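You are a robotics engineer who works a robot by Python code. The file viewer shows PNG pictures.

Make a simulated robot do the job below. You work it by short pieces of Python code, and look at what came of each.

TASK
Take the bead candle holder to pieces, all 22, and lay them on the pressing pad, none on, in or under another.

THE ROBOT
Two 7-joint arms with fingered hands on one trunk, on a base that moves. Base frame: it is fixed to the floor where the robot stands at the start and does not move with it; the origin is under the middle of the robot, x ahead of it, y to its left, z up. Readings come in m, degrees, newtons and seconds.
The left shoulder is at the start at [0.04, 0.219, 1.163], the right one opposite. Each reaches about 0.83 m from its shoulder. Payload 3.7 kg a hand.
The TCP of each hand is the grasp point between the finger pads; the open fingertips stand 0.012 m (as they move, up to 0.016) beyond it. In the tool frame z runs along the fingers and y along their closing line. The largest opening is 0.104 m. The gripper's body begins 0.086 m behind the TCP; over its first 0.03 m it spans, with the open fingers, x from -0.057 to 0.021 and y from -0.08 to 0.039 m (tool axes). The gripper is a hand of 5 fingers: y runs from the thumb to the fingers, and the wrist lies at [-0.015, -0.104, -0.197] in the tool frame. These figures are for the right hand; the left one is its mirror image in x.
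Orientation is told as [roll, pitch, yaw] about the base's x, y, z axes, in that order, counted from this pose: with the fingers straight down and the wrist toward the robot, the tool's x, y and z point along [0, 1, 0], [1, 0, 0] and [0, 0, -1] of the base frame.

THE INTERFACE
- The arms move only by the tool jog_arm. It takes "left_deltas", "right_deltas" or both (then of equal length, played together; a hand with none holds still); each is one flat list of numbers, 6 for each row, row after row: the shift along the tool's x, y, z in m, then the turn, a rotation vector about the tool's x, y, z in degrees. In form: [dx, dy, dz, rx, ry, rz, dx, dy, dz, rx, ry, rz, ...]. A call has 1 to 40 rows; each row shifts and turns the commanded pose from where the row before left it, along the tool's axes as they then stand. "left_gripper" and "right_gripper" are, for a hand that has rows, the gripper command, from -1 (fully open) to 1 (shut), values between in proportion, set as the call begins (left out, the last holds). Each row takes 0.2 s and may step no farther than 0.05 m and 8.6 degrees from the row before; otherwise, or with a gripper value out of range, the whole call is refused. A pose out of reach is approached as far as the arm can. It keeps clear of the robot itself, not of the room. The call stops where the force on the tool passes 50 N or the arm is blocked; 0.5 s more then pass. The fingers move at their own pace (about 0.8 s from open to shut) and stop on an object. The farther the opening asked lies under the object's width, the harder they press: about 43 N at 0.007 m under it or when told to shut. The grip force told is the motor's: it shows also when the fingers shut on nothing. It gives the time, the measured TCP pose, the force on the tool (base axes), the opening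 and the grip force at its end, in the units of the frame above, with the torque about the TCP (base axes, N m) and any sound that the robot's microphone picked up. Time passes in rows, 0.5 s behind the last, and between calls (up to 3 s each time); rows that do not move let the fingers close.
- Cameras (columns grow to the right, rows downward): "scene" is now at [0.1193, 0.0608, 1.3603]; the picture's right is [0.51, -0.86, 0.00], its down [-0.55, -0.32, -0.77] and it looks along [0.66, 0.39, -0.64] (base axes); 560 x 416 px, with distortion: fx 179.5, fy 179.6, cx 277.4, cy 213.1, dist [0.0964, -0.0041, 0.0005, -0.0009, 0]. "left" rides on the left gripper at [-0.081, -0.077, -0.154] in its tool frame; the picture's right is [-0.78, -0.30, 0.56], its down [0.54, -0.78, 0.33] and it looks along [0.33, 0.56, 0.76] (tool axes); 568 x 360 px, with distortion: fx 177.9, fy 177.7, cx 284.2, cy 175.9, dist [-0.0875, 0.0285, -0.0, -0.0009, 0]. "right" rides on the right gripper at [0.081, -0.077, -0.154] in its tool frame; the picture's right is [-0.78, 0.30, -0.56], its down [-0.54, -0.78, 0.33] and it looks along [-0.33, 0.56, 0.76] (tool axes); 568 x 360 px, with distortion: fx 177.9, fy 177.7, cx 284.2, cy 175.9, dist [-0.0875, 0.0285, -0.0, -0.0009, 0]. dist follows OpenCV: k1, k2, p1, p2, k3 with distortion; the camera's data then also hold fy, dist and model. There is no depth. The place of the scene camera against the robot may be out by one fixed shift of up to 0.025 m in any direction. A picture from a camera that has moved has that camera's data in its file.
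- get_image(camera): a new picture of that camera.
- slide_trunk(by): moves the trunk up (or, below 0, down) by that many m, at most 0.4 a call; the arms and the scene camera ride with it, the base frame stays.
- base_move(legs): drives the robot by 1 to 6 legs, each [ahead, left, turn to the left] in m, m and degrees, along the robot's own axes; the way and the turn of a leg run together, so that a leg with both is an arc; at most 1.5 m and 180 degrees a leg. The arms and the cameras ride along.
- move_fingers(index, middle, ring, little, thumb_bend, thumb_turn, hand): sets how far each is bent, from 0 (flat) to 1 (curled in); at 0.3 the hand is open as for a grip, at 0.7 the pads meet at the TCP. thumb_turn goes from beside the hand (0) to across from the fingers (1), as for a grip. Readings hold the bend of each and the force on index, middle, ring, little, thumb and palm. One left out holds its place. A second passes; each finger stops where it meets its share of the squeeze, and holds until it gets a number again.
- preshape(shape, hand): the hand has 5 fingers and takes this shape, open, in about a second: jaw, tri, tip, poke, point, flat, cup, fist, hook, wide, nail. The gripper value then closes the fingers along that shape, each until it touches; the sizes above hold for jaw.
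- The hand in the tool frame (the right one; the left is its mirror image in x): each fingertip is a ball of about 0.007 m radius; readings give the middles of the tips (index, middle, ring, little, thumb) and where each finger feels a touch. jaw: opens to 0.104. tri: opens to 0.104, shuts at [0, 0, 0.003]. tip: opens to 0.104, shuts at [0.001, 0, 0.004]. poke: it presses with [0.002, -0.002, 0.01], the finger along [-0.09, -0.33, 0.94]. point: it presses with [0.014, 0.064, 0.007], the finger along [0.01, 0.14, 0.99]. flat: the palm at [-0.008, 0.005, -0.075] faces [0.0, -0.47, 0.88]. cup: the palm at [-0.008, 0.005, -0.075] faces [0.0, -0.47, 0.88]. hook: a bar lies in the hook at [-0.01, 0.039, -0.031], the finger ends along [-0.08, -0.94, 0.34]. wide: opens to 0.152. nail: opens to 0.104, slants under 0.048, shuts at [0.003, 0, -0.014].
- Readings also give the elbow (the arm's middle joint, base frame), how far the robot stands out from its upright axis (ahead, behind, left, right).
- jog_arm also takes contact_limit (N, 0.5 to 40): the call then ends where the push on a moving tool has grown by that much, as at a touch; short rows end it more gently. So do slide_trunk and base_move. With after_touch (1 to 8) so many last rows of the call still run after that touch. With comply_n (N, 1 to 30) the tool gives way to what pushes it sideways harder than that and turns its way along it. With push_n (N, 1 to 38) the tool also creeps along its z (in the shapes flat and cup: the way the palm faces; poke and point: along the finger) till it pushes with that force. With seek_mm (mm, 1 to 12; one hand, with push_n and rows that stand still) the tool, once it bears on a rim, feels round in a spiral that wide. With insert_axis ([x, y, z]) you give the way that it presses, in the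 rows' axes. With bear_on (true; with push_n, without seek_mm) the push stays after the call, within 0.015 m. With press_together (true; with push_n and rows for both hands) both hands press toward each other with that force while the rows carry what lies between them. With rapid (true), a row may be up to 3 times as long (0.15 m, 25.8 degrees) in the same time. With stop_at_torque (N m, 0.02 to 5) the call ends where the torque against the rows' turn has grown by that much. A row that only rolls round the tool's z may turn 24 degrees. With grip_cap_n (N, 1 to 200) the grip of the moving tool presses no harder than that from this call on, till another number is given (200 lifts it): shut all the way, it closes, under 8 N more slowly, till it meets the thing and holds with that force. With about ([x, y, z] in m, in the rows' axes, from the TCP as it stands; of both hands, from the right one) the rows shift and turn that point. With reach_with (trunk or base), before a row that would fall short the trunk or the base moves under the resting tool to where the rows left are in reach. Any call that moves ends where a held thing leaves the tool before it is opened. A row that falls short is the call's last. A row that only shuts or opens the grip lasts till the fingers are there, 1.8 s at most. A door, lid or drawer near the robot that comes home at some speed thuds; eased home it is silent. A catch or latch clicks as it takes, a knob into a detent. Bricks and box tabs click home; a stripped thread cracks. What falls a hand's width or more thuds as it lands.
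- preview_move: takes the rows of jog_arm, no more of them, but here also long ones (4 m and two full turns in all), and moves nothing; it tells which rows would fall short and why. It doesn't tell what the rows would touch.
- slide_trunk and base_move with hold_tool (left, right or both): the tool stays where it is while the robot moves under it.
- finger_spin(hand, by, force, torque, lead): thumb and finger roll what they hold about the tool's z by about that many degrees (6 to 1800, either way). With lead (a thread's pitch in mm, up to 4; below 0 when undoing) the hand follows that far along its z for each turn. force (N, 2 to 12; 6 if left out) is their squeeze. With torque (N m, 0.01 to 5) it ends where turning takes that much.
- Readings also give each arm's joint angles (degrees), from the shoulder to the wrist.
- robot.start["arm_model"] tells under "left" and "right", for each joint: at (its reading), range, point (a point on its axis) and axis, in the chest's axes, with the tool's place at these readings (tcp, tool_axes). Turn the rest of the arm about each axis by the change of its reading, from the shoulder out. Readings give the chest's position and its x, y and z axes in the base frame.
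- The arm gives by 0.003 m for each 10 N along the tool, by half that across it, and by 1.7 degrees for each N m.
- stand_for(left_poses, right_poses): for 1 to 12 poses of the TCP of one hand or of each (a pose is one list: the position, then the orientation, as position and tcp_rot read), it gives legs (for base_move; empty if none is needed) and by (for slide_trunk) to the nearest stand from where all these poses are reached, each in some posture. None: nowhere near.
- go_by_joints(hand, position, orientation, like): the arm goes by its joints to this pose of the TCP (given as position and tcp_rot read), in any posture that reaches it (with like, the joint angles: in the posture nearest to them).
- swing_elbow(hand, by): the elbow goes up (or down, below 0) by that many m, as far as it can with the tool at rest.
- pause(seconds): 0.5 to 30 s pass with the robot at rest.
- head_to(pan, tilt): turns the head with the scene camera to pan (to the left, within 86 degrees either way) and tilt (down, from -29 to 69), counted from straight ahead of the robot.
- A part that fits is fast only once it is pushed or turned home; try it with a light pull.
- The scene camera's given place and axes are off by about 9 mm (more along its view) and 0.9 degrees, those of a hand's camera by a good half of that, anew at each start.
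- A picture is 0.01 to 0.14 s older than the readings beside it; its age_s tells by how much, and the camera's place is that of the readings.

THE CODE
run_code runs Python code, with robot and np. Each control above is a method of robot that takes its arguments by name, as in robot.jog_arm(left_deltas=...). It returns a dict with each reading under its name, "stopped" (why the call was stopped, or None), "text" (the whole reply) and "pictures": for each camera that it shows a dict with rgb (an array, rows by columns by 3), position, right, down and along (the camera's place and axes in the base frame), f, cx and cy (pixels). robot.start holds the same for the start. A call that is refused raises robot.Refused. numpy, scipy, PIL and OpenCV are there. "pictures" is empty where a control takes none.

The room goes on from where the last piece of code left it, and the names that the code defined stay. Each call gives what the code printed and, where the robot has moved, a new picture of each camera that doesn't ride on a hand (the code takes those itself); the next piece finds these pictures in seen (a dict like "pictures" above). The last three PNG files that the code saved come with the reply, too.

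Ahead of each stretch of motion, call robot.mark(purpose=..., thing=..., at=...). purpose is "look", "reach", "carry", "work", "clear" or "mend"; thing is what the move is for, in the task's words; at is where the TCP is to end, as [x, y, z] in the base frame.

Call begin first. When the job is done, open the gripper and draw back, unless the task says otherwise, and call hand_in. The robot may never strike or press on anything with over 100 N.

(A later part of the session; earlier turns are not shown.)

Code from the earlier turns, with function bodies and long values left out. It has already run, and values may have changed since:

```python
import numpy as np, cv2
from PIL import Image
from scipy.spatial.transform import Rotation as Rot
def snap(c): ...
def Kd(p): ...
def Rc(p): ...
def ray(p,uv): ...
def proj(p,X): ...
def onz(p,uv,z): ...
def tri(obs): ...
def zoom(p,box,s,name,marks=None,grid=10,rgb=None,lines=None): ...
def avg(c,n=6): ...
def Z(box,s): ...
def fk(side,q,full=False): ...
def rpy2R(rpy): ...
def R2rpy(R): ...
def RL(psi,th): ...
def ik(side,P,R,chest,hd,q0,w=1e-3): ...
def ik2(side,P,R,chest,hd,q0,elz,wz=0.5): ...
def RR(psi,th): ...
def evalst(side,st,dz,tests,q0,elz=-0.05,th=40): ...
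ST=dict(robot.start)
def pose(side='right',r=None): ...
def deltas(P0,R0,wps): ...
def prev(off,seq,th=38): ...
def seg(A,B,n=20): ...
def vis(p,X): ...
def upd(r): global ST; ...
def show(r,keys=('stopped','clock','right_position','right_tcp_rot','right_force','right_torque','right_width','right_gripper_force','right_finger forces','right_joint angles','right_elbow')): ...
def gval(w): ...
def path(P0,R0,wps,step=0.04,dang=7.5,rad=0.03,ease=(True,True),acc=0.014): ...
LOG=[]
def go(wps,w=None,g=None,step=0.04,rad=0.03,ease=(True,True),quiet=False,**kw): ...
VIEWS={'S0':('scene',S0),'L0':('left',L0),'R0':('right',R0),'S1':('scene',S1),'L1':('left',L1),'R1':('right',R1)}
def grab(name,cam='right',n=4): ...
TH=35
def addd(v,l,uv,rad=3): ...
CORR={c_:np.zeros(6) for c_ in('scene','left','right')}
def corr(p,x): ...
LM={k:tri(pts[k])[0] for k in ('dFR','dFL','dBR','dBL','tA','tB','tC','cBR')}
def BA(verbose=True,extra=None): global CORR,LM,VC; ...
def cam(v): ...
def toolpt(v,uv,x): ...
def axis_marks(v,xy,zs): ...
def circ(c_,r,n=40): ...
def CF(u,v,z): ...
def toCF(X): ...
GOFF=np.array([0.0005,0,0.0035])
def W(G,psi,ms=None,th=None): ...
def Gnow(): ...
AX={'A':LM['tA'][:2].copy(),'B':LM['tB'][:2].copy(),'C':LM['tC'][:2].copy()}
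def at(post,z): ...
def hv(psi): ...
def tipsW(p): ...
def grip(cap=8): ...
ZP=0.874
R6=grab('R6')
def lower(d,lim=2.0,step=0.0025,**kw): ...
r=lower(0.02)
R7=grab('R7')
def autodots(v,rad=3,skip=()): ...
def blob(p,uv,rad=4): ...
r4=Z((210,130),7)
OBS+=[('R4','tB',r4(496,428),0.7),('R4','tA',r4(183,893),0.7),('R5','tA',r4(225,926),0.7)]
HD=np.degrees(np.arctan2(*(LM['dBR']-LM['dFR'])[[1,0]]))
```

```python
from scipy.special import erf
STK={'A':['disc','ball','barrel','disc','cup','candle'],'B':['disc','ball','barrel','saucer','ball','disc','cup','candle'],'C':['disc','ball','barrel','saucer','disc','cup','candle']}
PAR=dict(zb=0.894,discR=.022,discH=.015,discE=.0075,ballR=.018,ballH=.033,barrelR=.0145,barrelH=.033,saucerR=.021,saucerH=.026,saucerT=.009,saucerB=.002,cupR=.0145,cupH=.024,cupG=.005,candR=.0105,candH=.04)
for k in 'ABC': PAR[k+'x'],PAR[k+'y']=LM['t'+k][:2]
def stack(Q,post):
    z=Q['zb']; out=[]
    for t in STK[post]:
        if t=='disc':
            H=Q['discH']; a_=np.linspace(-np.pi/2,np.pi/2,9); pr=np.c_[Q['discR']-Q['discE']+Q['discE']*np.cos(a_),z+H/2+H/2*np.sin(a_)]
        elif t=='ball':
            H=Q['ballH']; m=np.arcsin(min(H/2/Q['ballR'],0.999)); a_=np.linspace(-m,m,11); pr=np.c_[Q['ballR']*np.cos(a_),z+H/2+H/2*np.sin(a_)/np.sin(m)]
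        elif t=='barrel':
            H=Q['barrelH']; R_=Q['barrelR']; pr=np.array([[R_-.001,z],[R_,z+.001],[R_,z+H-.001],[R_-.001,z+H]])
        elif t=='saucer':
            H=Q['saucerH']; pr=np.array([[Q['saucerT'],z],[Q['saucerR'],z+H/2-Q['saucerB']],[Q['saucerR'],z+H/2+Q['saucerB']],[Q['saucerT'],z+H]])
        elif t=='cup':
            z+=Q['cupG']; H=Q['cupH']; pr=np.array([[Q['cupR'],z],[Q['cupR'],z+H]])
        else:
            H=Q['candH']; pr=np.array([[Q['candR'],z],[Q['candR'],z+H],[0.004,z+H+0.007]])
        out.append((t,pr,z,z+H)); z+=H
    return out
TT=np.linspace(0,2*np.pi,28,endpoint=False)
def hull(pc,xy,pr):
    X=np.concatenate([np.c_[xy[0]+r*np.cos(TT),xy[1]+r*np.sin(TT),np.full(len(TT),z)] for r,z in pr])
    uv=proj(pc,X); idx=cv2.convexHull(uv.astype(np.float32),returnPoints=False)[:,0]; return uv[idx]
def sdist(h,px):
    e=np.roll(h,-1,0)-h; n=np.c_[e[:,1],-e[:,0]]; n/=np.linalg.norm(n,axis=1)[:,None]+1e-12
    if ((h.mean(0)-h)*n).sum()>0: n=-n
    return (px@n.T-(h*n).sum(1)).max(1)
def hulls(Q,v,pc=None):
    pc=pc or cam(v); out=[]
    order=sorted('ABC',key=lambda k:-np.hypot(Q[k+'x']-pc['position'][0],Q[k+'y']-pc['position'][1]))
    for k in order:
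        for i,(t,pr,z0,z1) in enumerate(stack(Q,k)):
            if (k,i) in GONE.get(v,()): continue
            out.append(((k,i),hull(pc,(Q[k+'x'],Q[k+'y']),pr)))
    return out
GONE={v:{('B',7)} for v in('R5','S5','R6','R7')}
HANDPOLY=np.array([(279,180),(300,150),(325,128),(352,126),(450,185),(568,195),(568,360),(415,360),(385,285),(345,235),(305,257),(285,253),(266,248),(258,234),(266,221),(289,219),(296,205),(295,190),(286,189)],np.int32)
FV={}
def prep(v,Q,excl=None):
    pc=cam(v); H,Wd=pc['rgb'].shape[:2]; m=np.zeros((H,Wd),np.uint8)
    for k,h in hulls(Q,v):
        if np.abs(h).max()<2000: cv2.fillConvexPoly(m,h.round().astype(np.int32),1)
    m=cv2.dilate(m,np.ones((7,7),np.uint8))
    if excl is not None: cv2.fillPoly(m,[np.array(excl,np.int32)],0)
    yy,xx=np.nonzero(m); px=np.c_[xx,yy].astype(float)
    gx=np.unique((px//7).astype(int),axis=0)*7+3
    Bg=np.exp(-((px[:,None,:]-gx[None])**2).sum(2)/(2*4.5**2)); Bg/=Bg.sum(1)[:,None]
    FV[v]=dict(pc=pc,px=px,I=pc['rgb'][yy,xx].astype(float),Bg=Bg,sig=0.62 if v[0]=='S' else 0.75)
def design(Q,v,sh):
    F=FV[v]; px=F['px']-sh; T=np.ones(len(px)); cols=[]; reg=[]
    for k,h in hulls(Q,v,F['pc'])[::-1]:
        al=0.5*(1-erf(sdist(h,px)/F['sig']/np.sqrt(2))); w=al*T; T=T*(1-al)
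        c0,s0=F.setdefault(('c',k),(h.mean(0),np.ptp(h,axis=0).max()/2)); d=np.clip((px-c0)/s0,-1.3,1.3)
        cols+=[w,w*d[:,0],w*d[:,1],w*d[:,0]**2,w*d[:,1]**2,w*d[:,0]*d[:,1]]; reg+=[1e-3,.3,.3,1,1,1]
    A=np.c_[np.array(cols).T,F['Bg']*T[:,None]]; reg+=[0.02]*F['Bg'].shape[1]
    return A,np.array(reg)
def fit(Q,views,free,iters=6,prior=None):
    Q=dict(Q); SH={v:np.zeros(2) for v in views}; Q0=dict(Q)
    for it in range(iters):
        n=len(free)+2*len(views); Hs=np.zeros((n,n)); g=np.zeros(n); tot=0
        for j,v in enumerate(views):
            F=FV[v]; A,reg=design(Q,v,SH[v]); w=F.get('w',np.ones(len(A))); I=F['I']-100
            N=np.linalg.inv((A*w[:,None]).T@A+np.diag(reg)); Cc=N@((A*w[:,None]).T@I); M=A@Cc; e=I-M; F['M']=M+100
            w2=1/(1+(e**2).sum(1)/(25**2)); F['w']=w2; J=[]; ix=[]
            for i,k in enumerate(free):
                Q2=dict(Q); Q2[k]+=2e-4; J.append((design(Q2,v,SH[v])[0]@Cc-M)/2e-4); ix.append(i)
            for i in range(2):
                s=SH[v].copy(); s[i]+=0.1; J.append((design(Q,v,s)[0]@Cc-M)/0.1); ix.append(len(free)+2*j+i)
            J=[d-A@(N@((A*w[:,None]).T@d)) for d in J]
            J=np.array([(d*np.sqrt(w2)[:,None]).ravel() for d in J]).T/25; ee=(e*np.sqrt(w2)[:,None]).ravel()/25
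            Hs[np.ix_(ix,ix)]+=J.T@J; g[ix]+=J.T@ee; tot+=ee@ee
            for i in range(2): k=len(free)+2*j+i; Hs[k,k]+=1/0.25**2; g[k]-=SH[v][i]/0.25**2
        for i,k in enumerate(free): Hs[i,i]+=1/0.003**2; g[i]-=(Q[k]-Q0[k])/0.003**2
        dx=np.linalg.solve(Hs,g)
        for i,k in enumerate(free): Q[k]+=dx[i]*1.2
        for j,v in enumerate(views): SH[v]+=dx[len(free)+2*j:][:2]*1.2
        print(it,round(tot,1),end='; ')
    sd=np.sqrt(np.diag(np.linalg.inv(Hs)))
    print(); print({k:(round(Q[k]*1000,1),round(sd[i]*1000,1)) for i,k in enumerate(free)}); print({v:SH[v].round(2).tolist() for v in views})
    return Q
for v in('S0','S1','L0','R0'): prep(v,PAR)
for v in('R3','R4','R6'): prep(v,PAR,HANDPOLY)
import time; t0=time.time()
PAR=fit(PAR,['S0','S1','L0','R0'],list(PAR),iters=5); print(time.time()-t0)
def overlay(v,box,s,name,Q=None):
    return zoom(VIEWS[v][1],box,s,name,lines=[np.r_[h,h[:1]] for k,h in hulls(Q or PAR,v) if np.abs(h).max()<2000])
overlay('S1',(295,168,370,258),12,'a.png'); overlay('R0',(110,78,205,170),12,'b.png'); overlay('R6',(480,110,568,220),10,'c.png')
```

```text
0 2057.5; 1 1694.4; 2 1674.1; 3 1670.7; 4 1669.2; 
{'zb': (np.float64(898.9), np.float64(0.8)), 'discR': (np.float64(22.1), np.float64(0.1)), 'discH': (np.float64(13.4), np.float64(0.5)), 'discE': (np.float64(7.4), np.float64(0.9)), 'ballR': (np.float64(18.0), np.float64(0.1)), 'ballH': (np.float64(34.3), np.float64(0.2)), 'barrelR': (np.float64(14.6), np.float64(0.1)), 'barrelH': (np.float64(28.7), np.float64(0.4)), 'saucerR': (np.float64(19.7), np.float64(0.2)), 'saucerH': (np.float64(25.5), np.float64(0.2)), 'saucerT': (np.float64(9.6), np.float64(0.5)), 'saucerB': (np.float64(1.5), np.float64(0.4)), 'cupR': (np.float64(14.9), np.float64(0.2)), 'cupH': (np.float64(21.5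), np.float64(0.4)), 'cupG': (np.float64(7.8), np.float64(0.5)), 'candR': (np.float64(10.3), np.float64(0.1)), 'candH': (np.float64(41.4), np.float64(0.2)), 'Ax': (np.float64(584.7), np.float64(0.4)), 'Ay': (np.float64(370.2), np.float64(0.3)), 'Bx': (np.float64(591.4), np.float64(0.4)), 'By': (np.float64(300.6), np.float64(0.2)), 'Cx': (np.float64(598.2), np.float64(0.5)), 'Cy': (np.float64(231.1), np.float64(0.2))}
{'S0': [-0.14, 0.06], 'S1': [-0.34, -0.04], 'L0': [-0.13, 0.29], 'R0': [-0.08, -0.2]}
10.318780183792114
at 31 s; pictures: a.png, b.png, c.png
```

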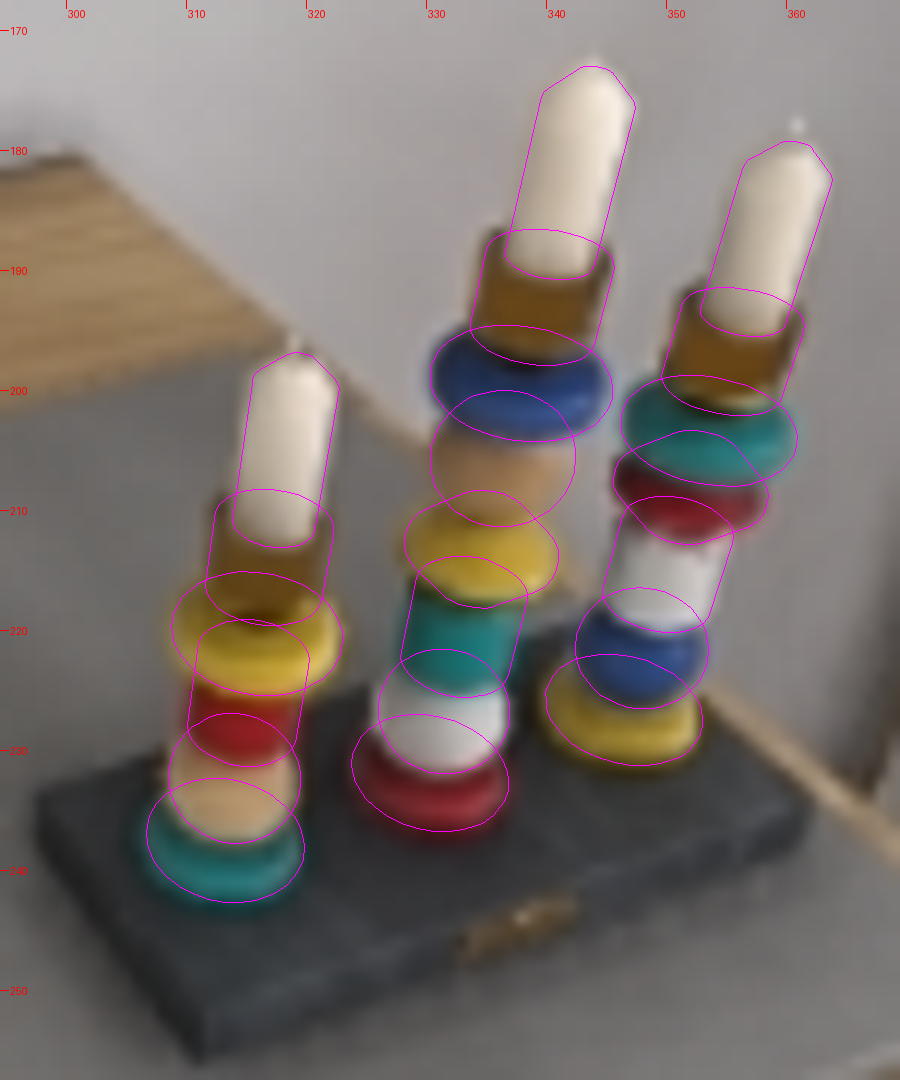

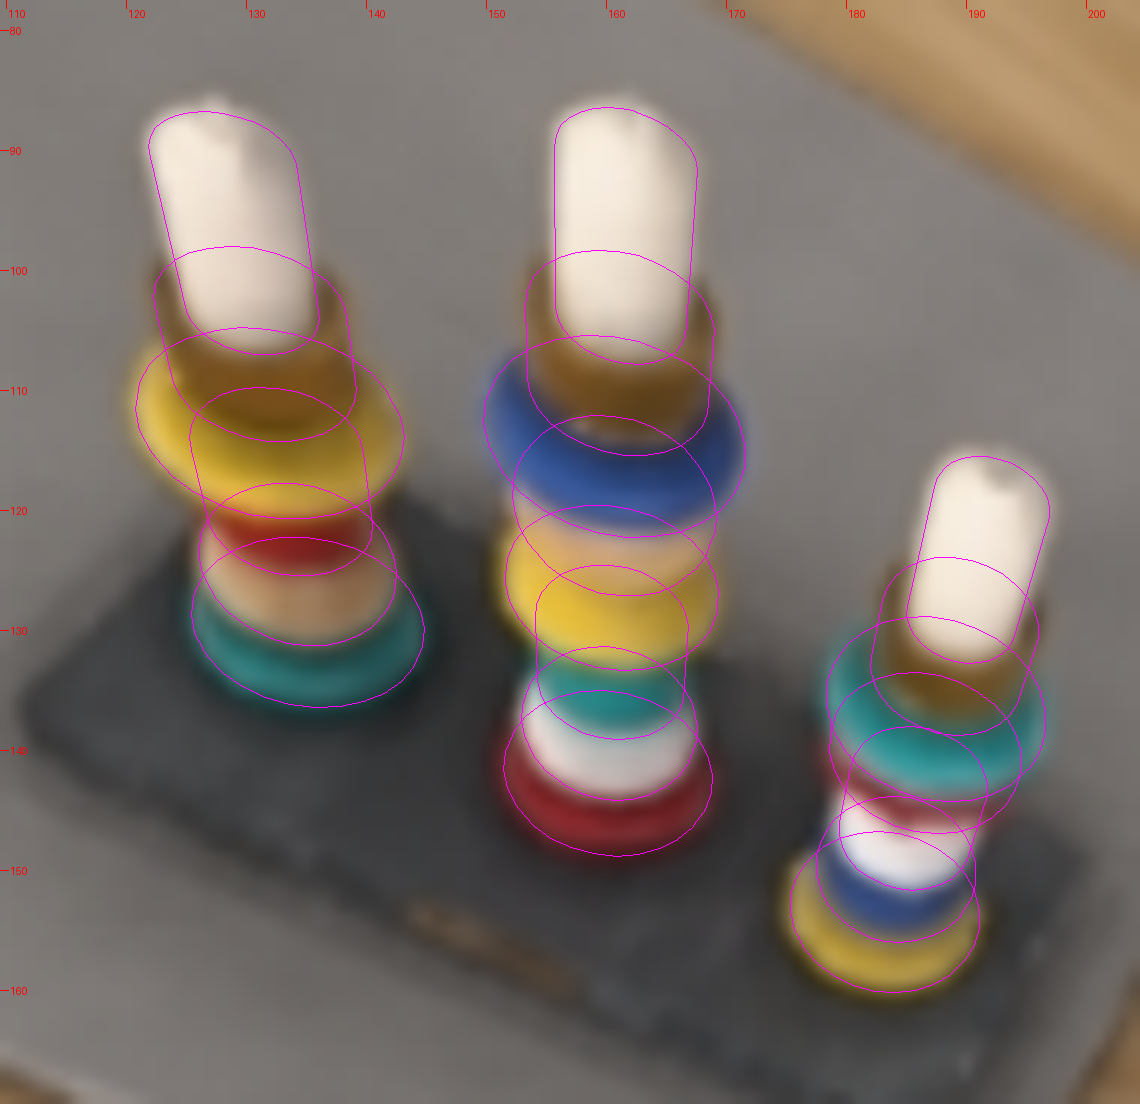

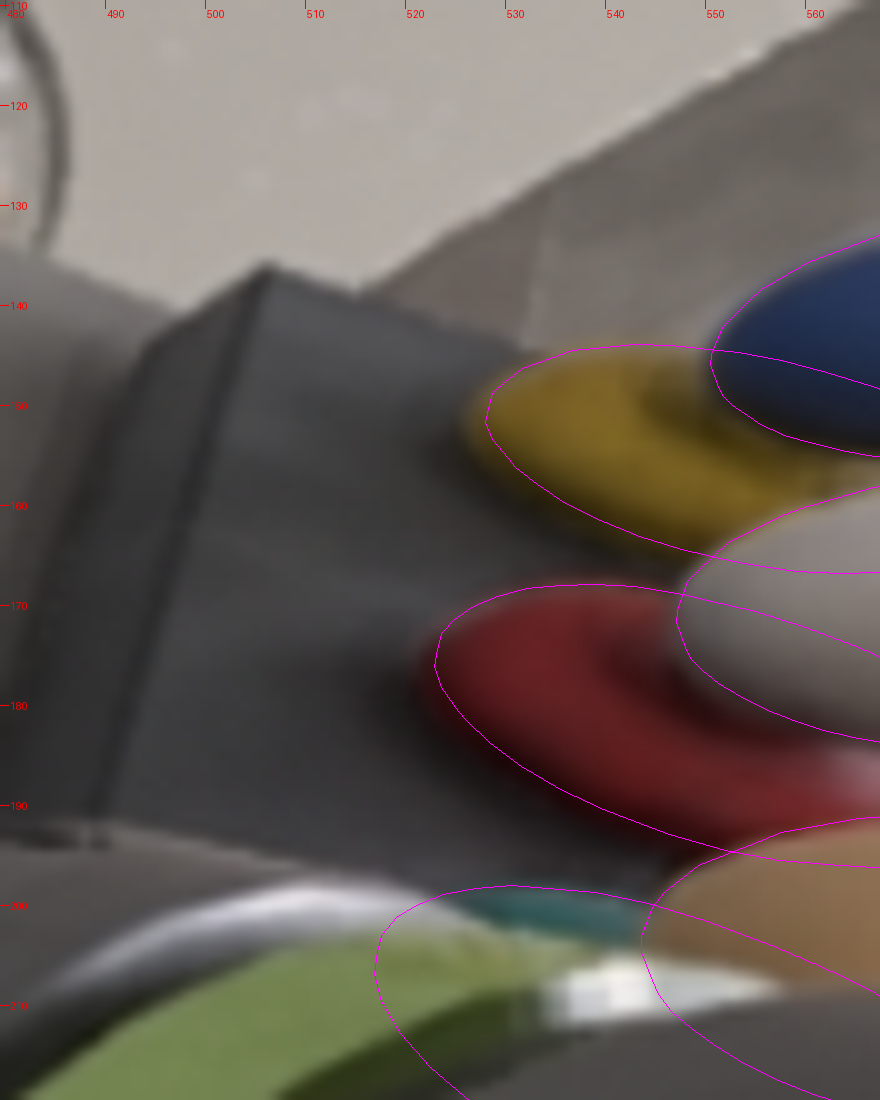

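```python
prep('S2',PAR)
PAR=fit(PAR,['S0','S1','S2','L0','R0','R3','R4','R6'],list(PAR),iters=4)
for k in 'ABC':
    AX[k]=np.array([PAR[k+'x'],PAR[k+'y']]); print(k,toCF(np.r_[AX[k],0]).round(4),[(t,round(z0,4),round(z1,4)) for t,pr,z0,z1 in stack(PAR,k)])
CMD=list(pose())
def go(wps,w=None,g=None,step=0.04,rad=0.03,ease=(True,True),pre=0,quiet=False,**kw):
    P0,R0=CMD
    rows=[(P0,R0)]*pre+path(P0,R0,wps,step=step,rad=rad,ease=ease)
    assert len(rows)<=40,len(rows)
    if w is not None: g=gval(w)
    if g is not None: kw['right_gripper']=g
    r=upd(robot.jog_arm(right_deltas=deltas(P0,R0,rows),**kw)); LOG.append(r)
    sync(r,rows[-1])
    P,R=pose()
    if not quiet:
        print('rows',len(rows),'err mm',((P-wps[-1][0])*1000).round(1),'deg',np.degrees(Rot.from_matrix(R@wps[-1][1].T).as_rotvec()).round(1),end=' '); show(r)
    return r
def sync(r,last,k=0.5):
    P,R=pose()
    if r['stopped']: CMD[:]=[P,R]
    else: CMD[:]=[last[0]+k*(P-last[0]),Rot.from_rotvec(k*Rot.from_matrix(R@last[1].T).as_rotvec()).as_matrix()@last[1]]
def show(r):
    print(('STOP: '+r['stopped'][:110]+' ' if r['stopped'] else '')+f"t={r['clock']} G={Gnow().round(4).tolist()} F={r['right_force']} w={r['right_width']} ff={r['right_finger forces']} q={[round(x) for x in r['right_joint angles']]} el={[round(x,2) for x in r['right_elbow']]}", [ (k,r[k]) for k in r if 'sound' in k or 'hear' in k or 'micro' in k] or '')
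def grip(cap=8):
    r=upd(robot.jog_arm(right_deltas=[0,0,0,0,0,0],right_gripper=1,grip_cap_n=cap)); LOG.append(r); sync(r,CMD,0.3); show(r); print('   tips',r['right_fingertips'][0],r['right_fingertips'][4]); return r
def lower(d,lim=2.0,step=0.0025,**kw):
    P,R=CMD; n=int(np.ceil(d/step)); rows=[(P-[0,0,d*(i+1)/n],R) for i in range(n)]
    r=upd(robot.jog_arm(right_deltas=deltas(P,R,rows),contact_limit=lim,**kw)); LOG.append(r); sync(r,rows[-1]); show(r); return r
def Gc(): return CMD[0]+CMD[1]@GOFF
UP=np.array([0,0,1.])
G0=Gc(); G=at('C',1.067)
robot.mark(purpose='reach',thing='right candle',at=list(W(G,28)[0]))
wps=[W(G0+0.05*UP-0.008*hv(28),28,0.02),W(CF(0.25,0.36,1.10),30),W(at('B',1.135),34),W(G-0.006*hv(35)+0.045*UP,35)]
r=go(wps,w=0.046,pre=1,rad=[0.02,0.06,0.04])
R8=grab('R8'); S8=grab('S8','scene'); GONE['R8']=GONE['S8']={('B',7)}
overlay('R8',(200,130,350,310),6,'a.png'); zoom(S8,(200,120,420,280),5,'b.png')
```

```text
0 3713.5; 1 3225.9; 2 3189.3; 3 3181.9; 
{'zb': (np.float64(901.1), np.float64(0.3)), 'discR': (np.float64(22.4), np.float64(0.1)), 'discH': (np.float64(11.5), np.float64(0.3)), 'discE': (np.float64(8.6), np.float64(0.9)), 'ballR': (np.float64(18.2), np.float64(0.1)), 'ballH': (np.float64(34.2), np.float64(0.2)), 'barrelR': (np.float64(14.5), np.float64(0.1)), 'barrelH': (np.float64(29.7), np.float64(0.3)), 'saucerR': (np.float64(19.9), np.float64(0.2)), 'saucerH': (np.float64(25.5), np.float64(0.2)), 'saucerT': (np.float64(10.3), np.float64(0.4)), 'saucerB': (np.float64(1.9), np.float64(0.4)), 'cupR': (np.float64(15.0), np.float64(0.1)), 'cupH': (np.float64(21.6), np.float64(0.4)), 'cupG': (np.float64(9.2), np.float64(0.4)), 'candR': (np.float64(10.6), np.float64(0.0)), 'candH': (np.float64(41.3), np.float64(0.2)), 'Ax': (np.float64(584.8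), np.float64(0.1)), 'Ay': (np.float64(370.5), np.float64(0.1)), 'Bx': (np.float64(591.7), np.float64(0.1)), 'By': (np.float64(300.9), np.float64(0.1)), 'Cx': (np.float64(598.4), np.float64(0.2)), 'Cy': (np.float64(231.5), np.float64(0.1))}
{'S0': [-0.06, 0.26], 'S1': [-0.27, 0.1], 'S2': [-0.16, 0.09], 'L0': [0.04, 0.34], 'R0': [0.04, 0.05], 'R3': [-0.21, 0.28], 'R4': [-0.29, 0.29], 'R6': [0.01, 0.6]}
A [0.0997 0.1851 0.    ] [('disc', np.float64(0.9011), np.float64(0.9126)), ('ball', np.float64(0.9126), np.float64(0.9468)), ('barrel', np.float64(0.9468), np.float64(0.9765)), ('disc', np.float64(0.9765), np.float64(0.988)), ('cup', np.float64(0.9972), np.float64(1.0188)), ('candle', np.float64(1.0188), np.float64(1.0601))]
B [0.0996 0.1152 0.    ] [('disc', np.float64(0.9011), np.float64(0.9126)), ('ball', np.float64(0.9126), np.float64(0.9468)), ('barrel', np.float64(0.9468), np.float64(0.9765)), ('saucer', np.float64(0.9765), np.float64(1.0021)), ('ball', np.float64(1.0021), np.float64(1.0363)), ('disc', np.float64(1.0363), np.float64(1.0477)), ('cup', np.float64(1.0569), np.float64(1.0785)), ('candle', np.float64(1.0785), np.float64(1.1198))]
C [0.0994 0.0455 0.    ] [('disc', np.float64(0.9011), np.float64(0.9126)), ('ball', np.float64(0.9126), np.float64(0.9468)), ('barrel', np.float64(0.9468), np.float64(0.9765)), ('saucer', np.float64(0.9765), np.float64(1.0021)), ('disc', np.float64(1.0021), np.float64(1.0135)), ('cup', np.float64(1.0227), np.float64(1.0443)), ('candle', np.float64(1.0443), np.float64(1.0856))]
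rows 19 err mm [-1.5 -1.7 -2.4] deg [ 0.4 -0.  -0.4] t=36.3 G=[0.5923, 0.2259, 1.1096] F=[0.5, -0.5, -0.1] w=0.0469 ff=[0.0, 0.0, 0.0, 0.0, 0.0, 0.0] q=[108, 81, -91, 106, -113, 66, -90] el=[0.16, 0.12, 1.18]
at 36 s; pictures: scene, a.png, b.png
```

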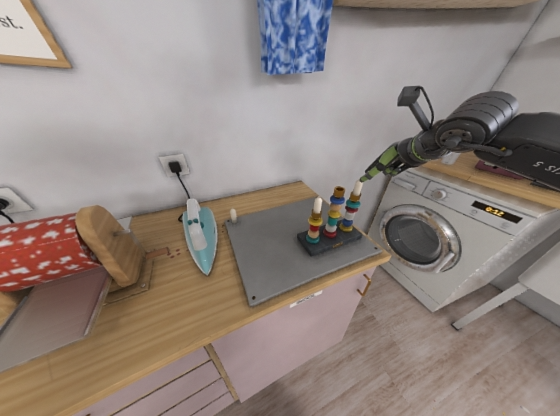

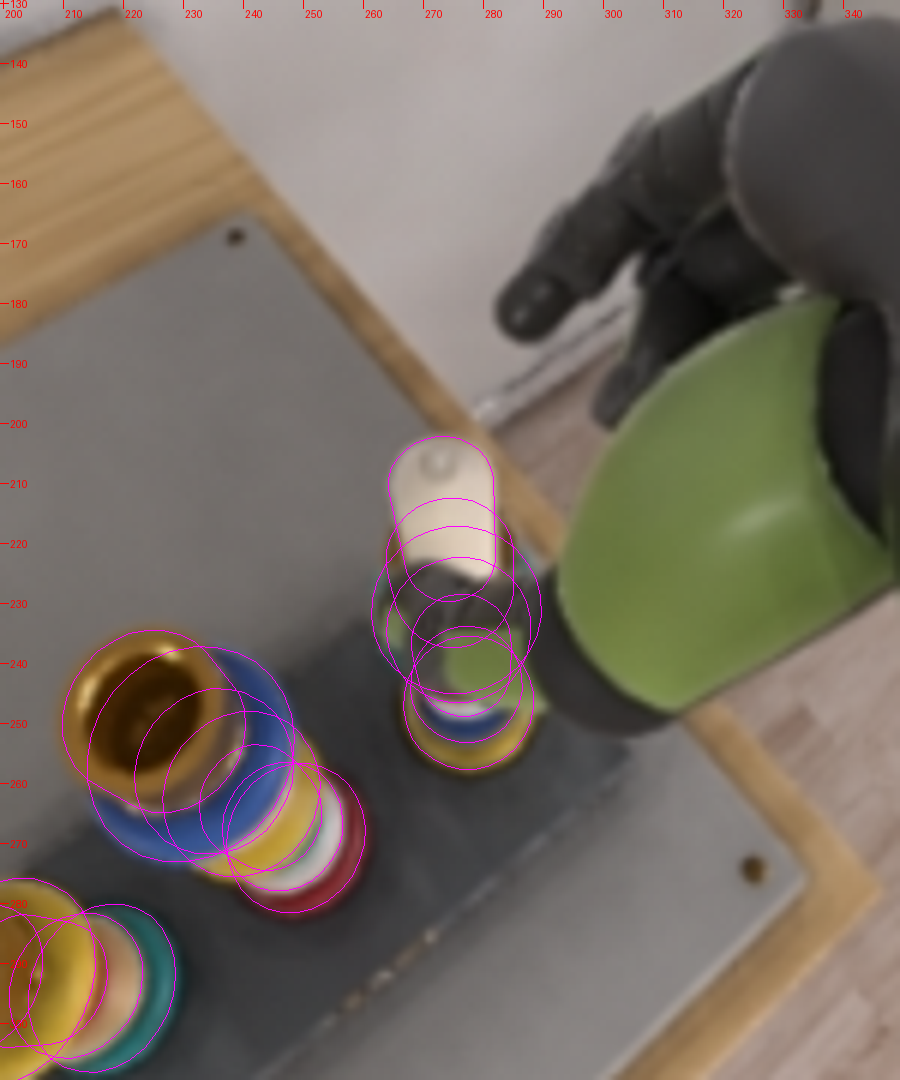

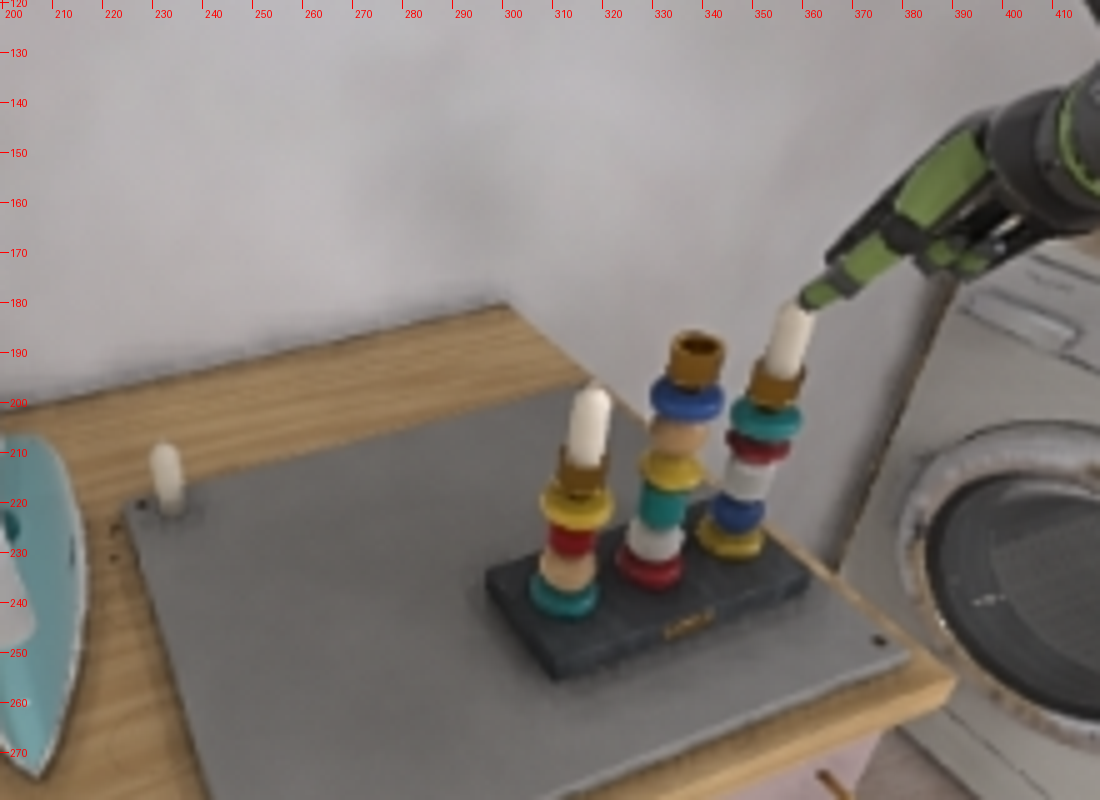

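```python
G=at('C',1.066)
r=go([W(G,35)])
r=grip(8)
def check(name,box=(210,130,350,300),sbox=(200,120,420,310),s=6):
    p=grab('R'+name,n=2); q=grab('S'+name,'scene',n=2)
    a_=zoom(p,box,s,None); b_=zoom(q,sbox,5,None)
    im=Image.new('RGB',(a_.width+b_.width,max(a_.height,b_.height))); im.paste(a_,(0,0)); im.paste(b_,(a_.width,0)); return im
i1=check('9'); i1.save('a.png')
assert 0.014<ST['right_width']<0.023
T=CF(0.334,0.356,ZP+0.039+0.008)
robot.mark(purpose='carry',thing='right candle',at=list(W(T,28)[0]))
G0=Gc()
r=go([W(G0+0.07*UP,35,0.02),W(CF(0.24,0.25,1.135),30),W(T+0.08*UP,28),W(T,28)],rad=[0.035,0.08,0.05])
check('10').save('b.png')
```

```text
rows 3 err mm [ 0.1  0.1 -1.4] deg [-0.1  0.1  0.2] t=37.5 G=[0.5985, 0.2316, 1.0646] F=[-0.4, 0.5, 0.5] w=0.0469 ff=[0.0, 0.0, 0.0, 0.1, 0.0, 0.0] q=[103, 82, -93, 107, -118, 61, -86] el=[0.16, 0.12, 1.17] 
t=39.6 G=[0.5984, 0.2289, 1.0648] F=[0.4, -0.4, -0.3] w=0.0153 ff=[7.9, 0.0, 0.1, 0.0, 6.9, 0.0] q=[103, 82, -93, 107, -118, 60, -87] el=[0.16, 0.12, 1.17] 
   tips [0.0013, 0.0127, 0.0038] [0.0, -0.0169, 0.0036]
rows 18 err mm [-0.1  0.9 -0.6] deg [0.  0.1 0. ] t=44.2 G=[0.8009, 0.5646, 0.9204] F=[0.6, -0.5, 1.3] w=0.0152 ff=[6.7, 0.1, 0.0, 0.0, 6.9, 0.0] q=[87, 10, -102, 54, -135, 62, -49] el=[0.42, 0.4, 1.14]
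at 44 s; pictures: scene, a.png, b.png
```

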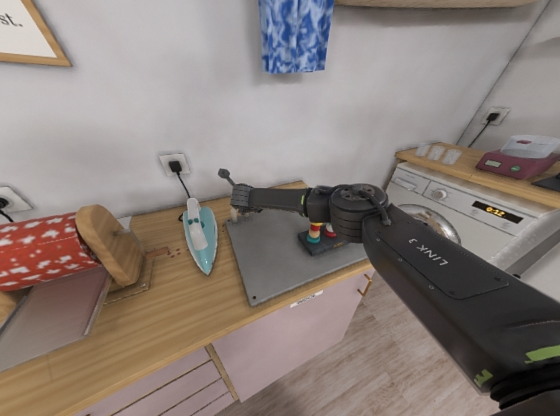

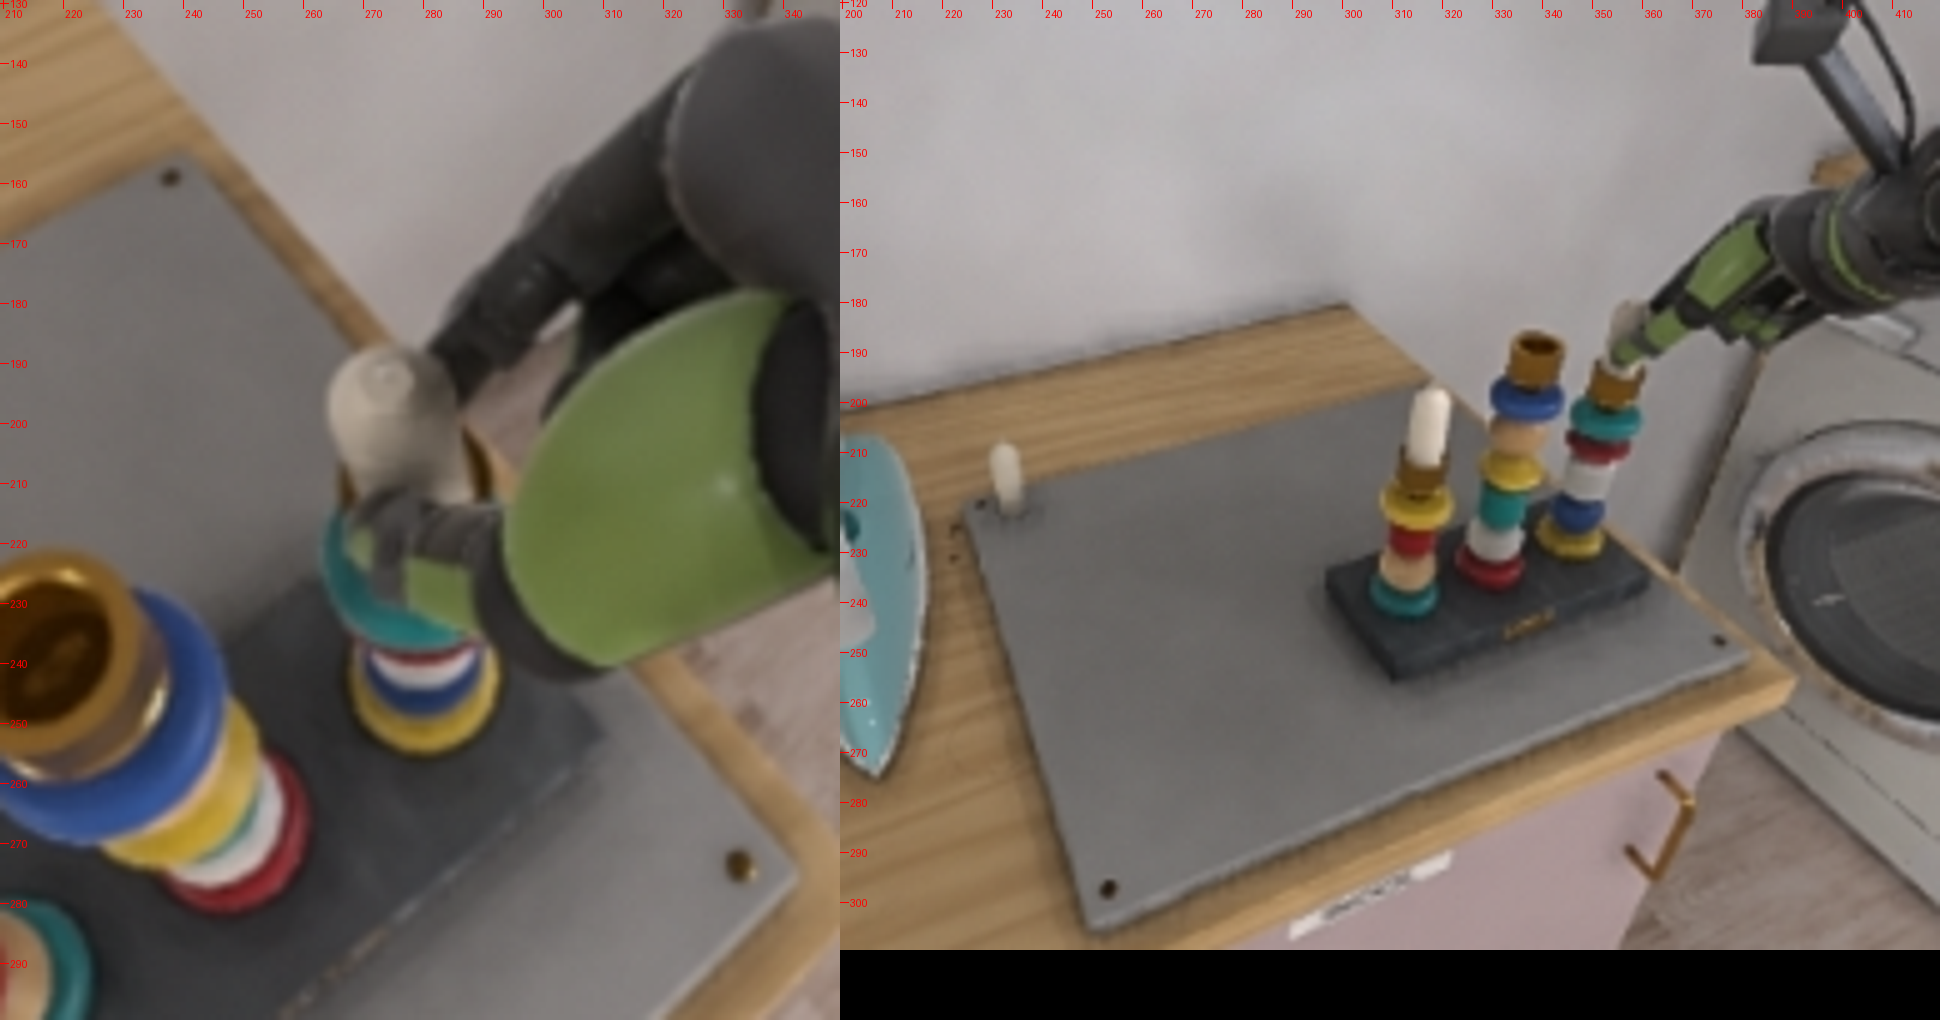

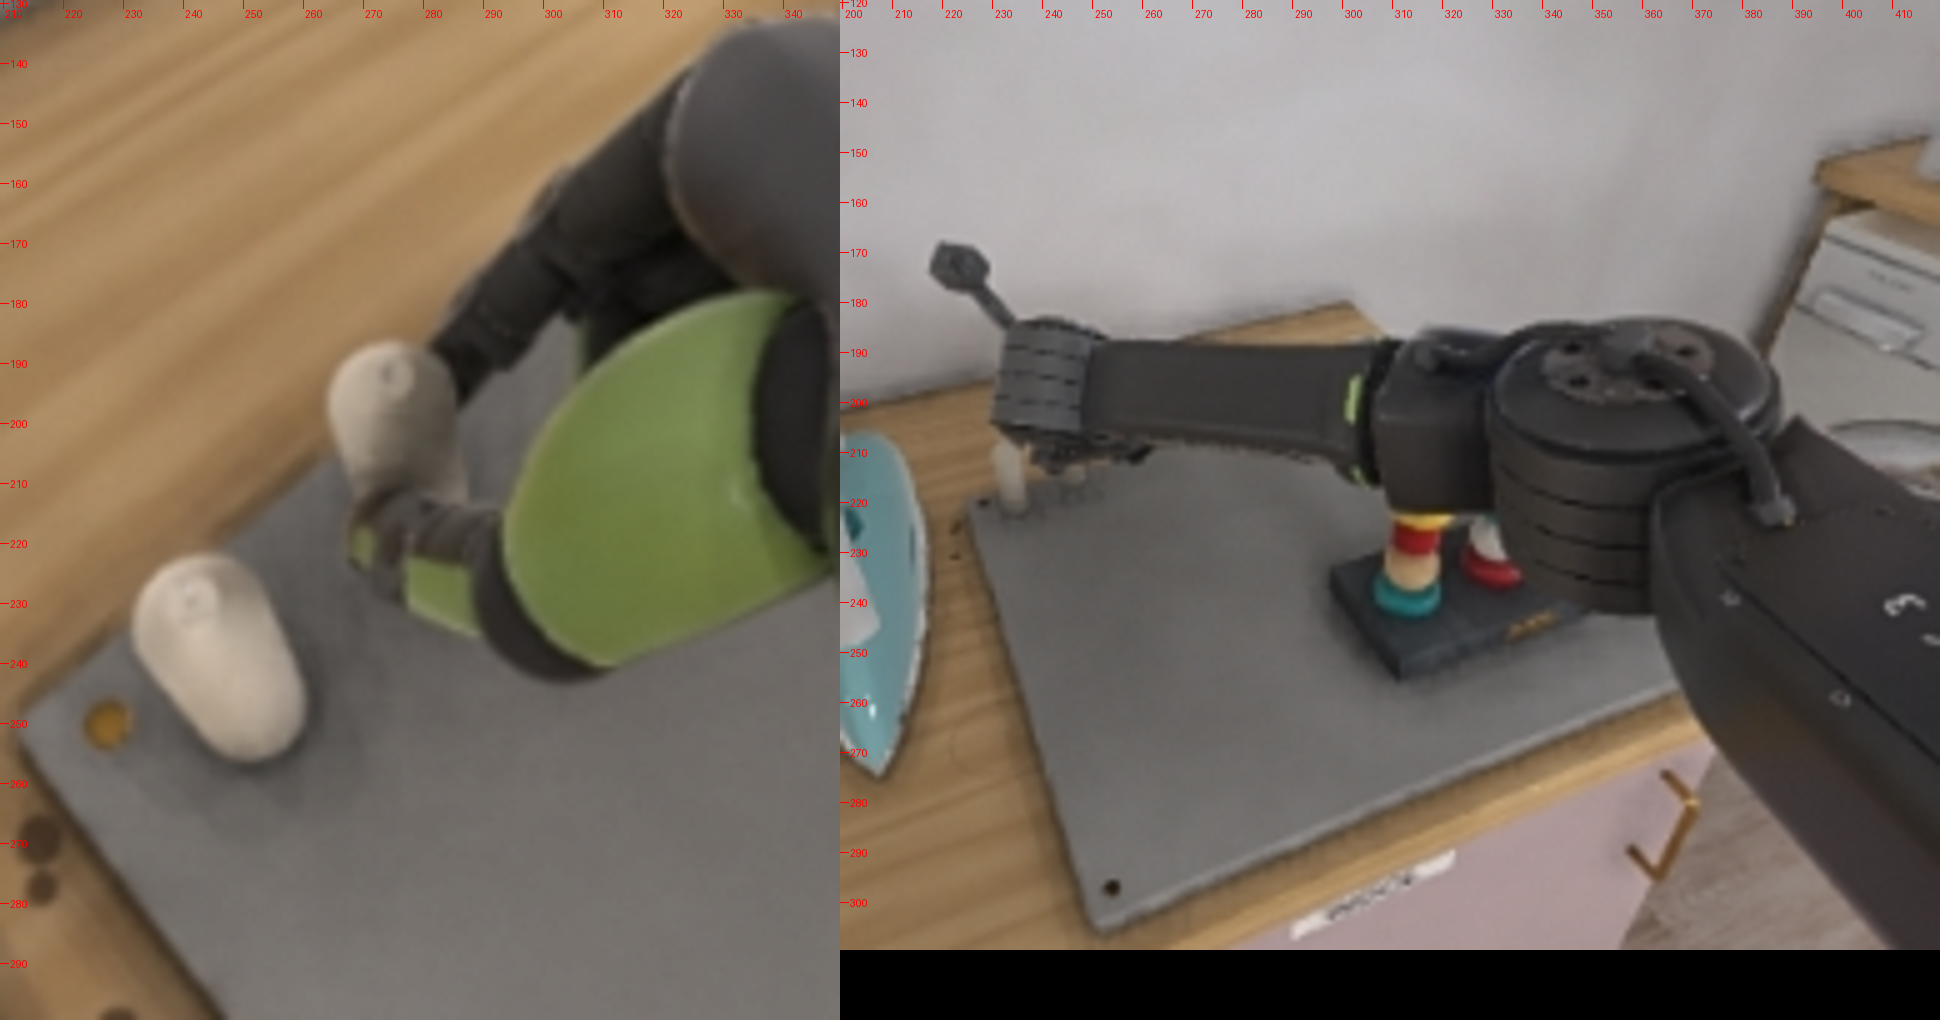

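```python
for v in('R8','R9','R10'):
    print(v,VIEWS[v][1]['tcp'][0],[(l,d.round(1).tolist(),round(c_)) for l,q,d,c_,m in autodots(v)])
print([ (r['left_position'],r['chest position']) for r in LOG[-8:]])
def held_hull(v,off,tilt,pr):
    p=VIEWS[v][1]; pc=corr(p,CORR['right']); P,R=p['tcp']
    t=np.radians(TH); up=np.array([np.sin(t),0,-np.cos(t)]); h=np.array([np.cos(t),0,np.sin(t)]); y=np.array([0,1.,0])
    Rt=Rot.from_rotvec(np.radians(tilt[0])*np.cross(up,h)+np.radians(tilt[1])*np.cross(up,y)).as_matrix()
    X=np.concatenate([(r*np.cos(TT)[:,None]*h+r*np.sin(TT)[:,None]*y+z*up) for r,z in pr])@Rt.T+GOFF+off[0]*h+off[1]*y+off[2]*up
    uv=proj(pc,P+X@R.T); idx=cv2.convexHull(uv.astype(np.float32),returnPoints=False)[:,0]; hh=uv[idx]
    return np.r_[hh,hh[:1]],uv[-len(TT):]
cpr=[(0.0106,-0.039),(0.0106,0.021),(0.004,0.028)]
ims=[]
for v,off,tilt in(('R7',(0,-0.0017,0),(0,0)),('R10',(0.005,-0.002,0),(0,0)),('R10',(0.003,-0.002,0),(5,0))):
    ims.append(zoom(VIEWS[v][1],(255,178,300,235),12,None,lines=list(held_hull(v,off,tilt,cpr))))
def cat(ims,name):
    im=Image.new('RGB',(sum(i.width for i in ims),max(i.height for i in ims))); x=0
    for i in ims: im.paste(i,(x,0)); x+=i.width
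    im.save(name)
cat(ims,'a.png')
GONE['R9']={('B',7),('C',6)}
overlay('R9',(240,175,320,265),10,'b.png')
```

```text
R8 [0.5905 0.2243 1.1122] [('dFR', [0.5, 0.2], 75), ('dBR', [0.1, -0.0], 62), ('dBL', [7.8, 5.0], 5)]
R9 [0.5966 0.2273 1.0674] [('dFR', [0.4, 1.0], 74), ('dBR', [0.2, 0.4], 59), ('dBL', [6.5, -7.7], 0)]
R10 [0.7989 0.5633 0.923 ] [('dBR', [-0.0, 0.4], 86), ('dBL', [-0.1, 1.2], 7)]
[([0.3279, 1.016, 1.3018], [0.059, 0.6468, 1.1614]), ([0.328, 1.016, 1.3018], [0.0591, 0.6468, 1.1614]), ([0.3271, 1.018, 1.3007], [0.0605, 0.6488, 1.1631]), ([0.3272, 1.018, 1.3007], [0.0603, 0.6487, 1.1631]), ([0.3264, 1.0155, 1.301], [0.0582, 0.6471, 1.1628]), ([0.3263, 1.0155, 1.301], [0.0582, 0.6472, 1.1628]), ([0.3265, 1.0152, 1.3011], [0.0583, 0.6469, 1.1628]), ([0.3276, 1.0178, 1.3008], [0.0609, 0.6491, 1.1604])]
at 44 s; pictures: a.png, b.png
```

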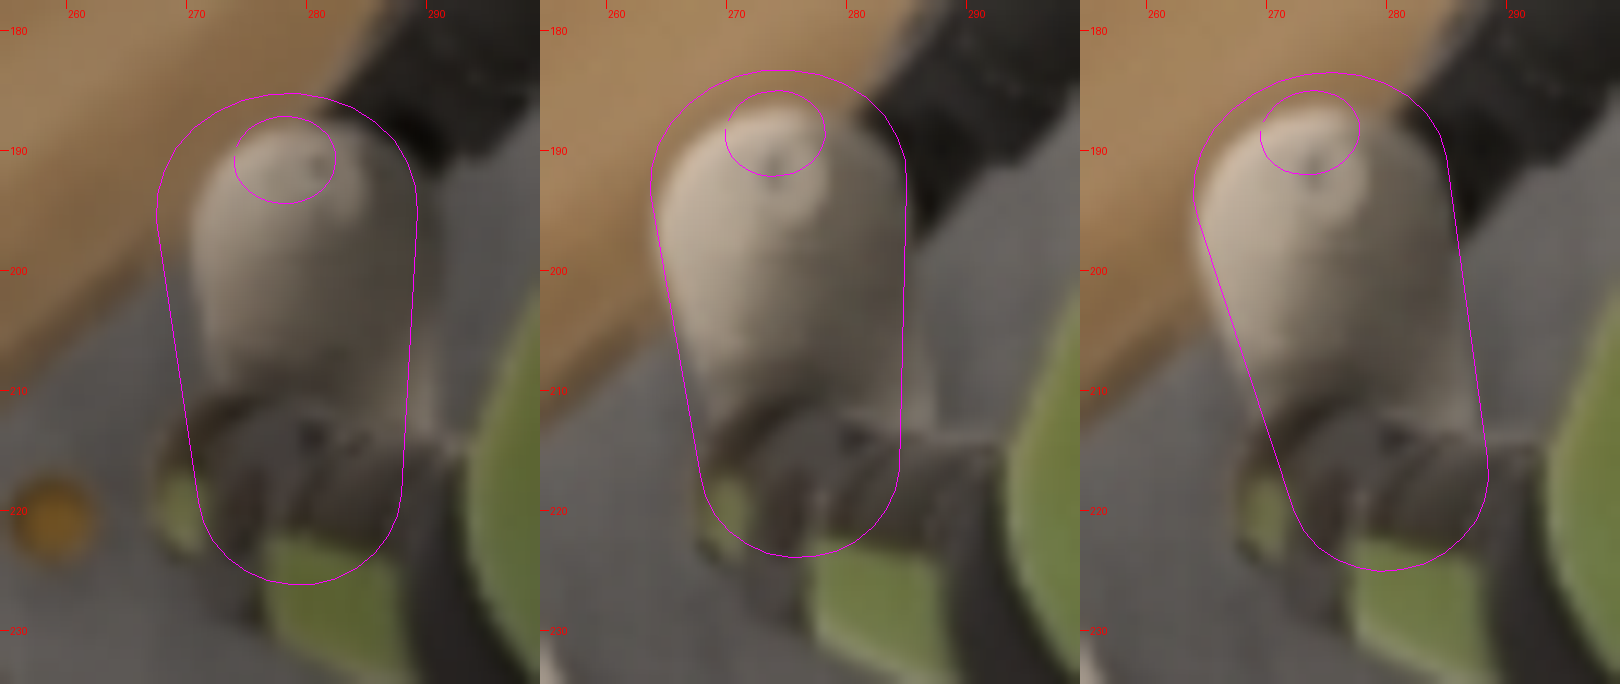

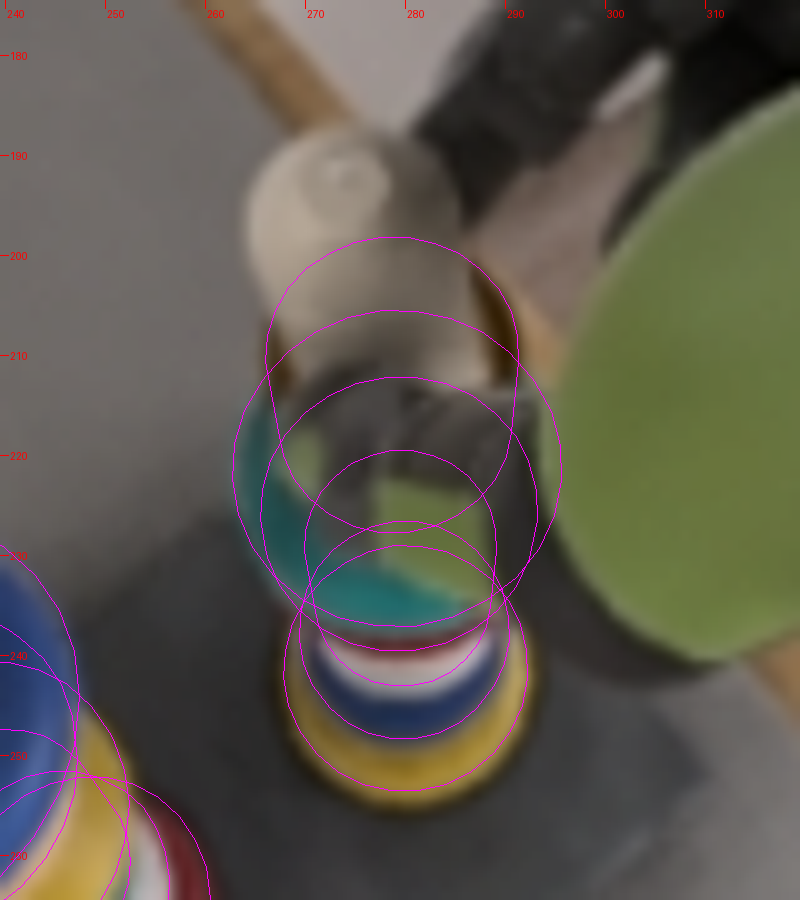

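```python
def lower(d,lim=2.0,step=0.0025,R1=None,**kw):
    P,R=CMD; n=int(np.ceil(d/step)); G=Gc(); rows=[]
    for i in range(n):
        Ri=R if R1 is None else Rot.from_rotvec(min(1,(i+1)/2)*Rot.from_matrix(R1@R.T).as_rotvec()).as_matrix()@R
        rows.append((G-UP*d*(i+1)/n-Ri@GOFF,Ri))
    r=upd(robot.jog_arm(right_deltas=deltas(P,R,rows),contact_limit=lim,**kw)); LOG.append(r); sync(r,rows[-1]); show(r); return r
r=lower(0.016,R1=RR(28+HD,40))
p=grab('R11'); zoom(p,(210,130,350,300),6,'a.png')
```

```text
STOP: stopped in row 7 (right hand): the force on the tool changed by as much as was asked; the commanded pose now l t=46.2 G=[0.8019, 0.5636, 0.9092] F=[1.1, -0.1, 1.5] w=0.0144 ff=[7.2, 0.0, 0.0, 0.0, 7.2, 0.0] q=[85, 12, -104, 58, -141, 59, -41] el=[0.42, 0.38, 1.13]
at 46 s; pictures: scene, a.png
```

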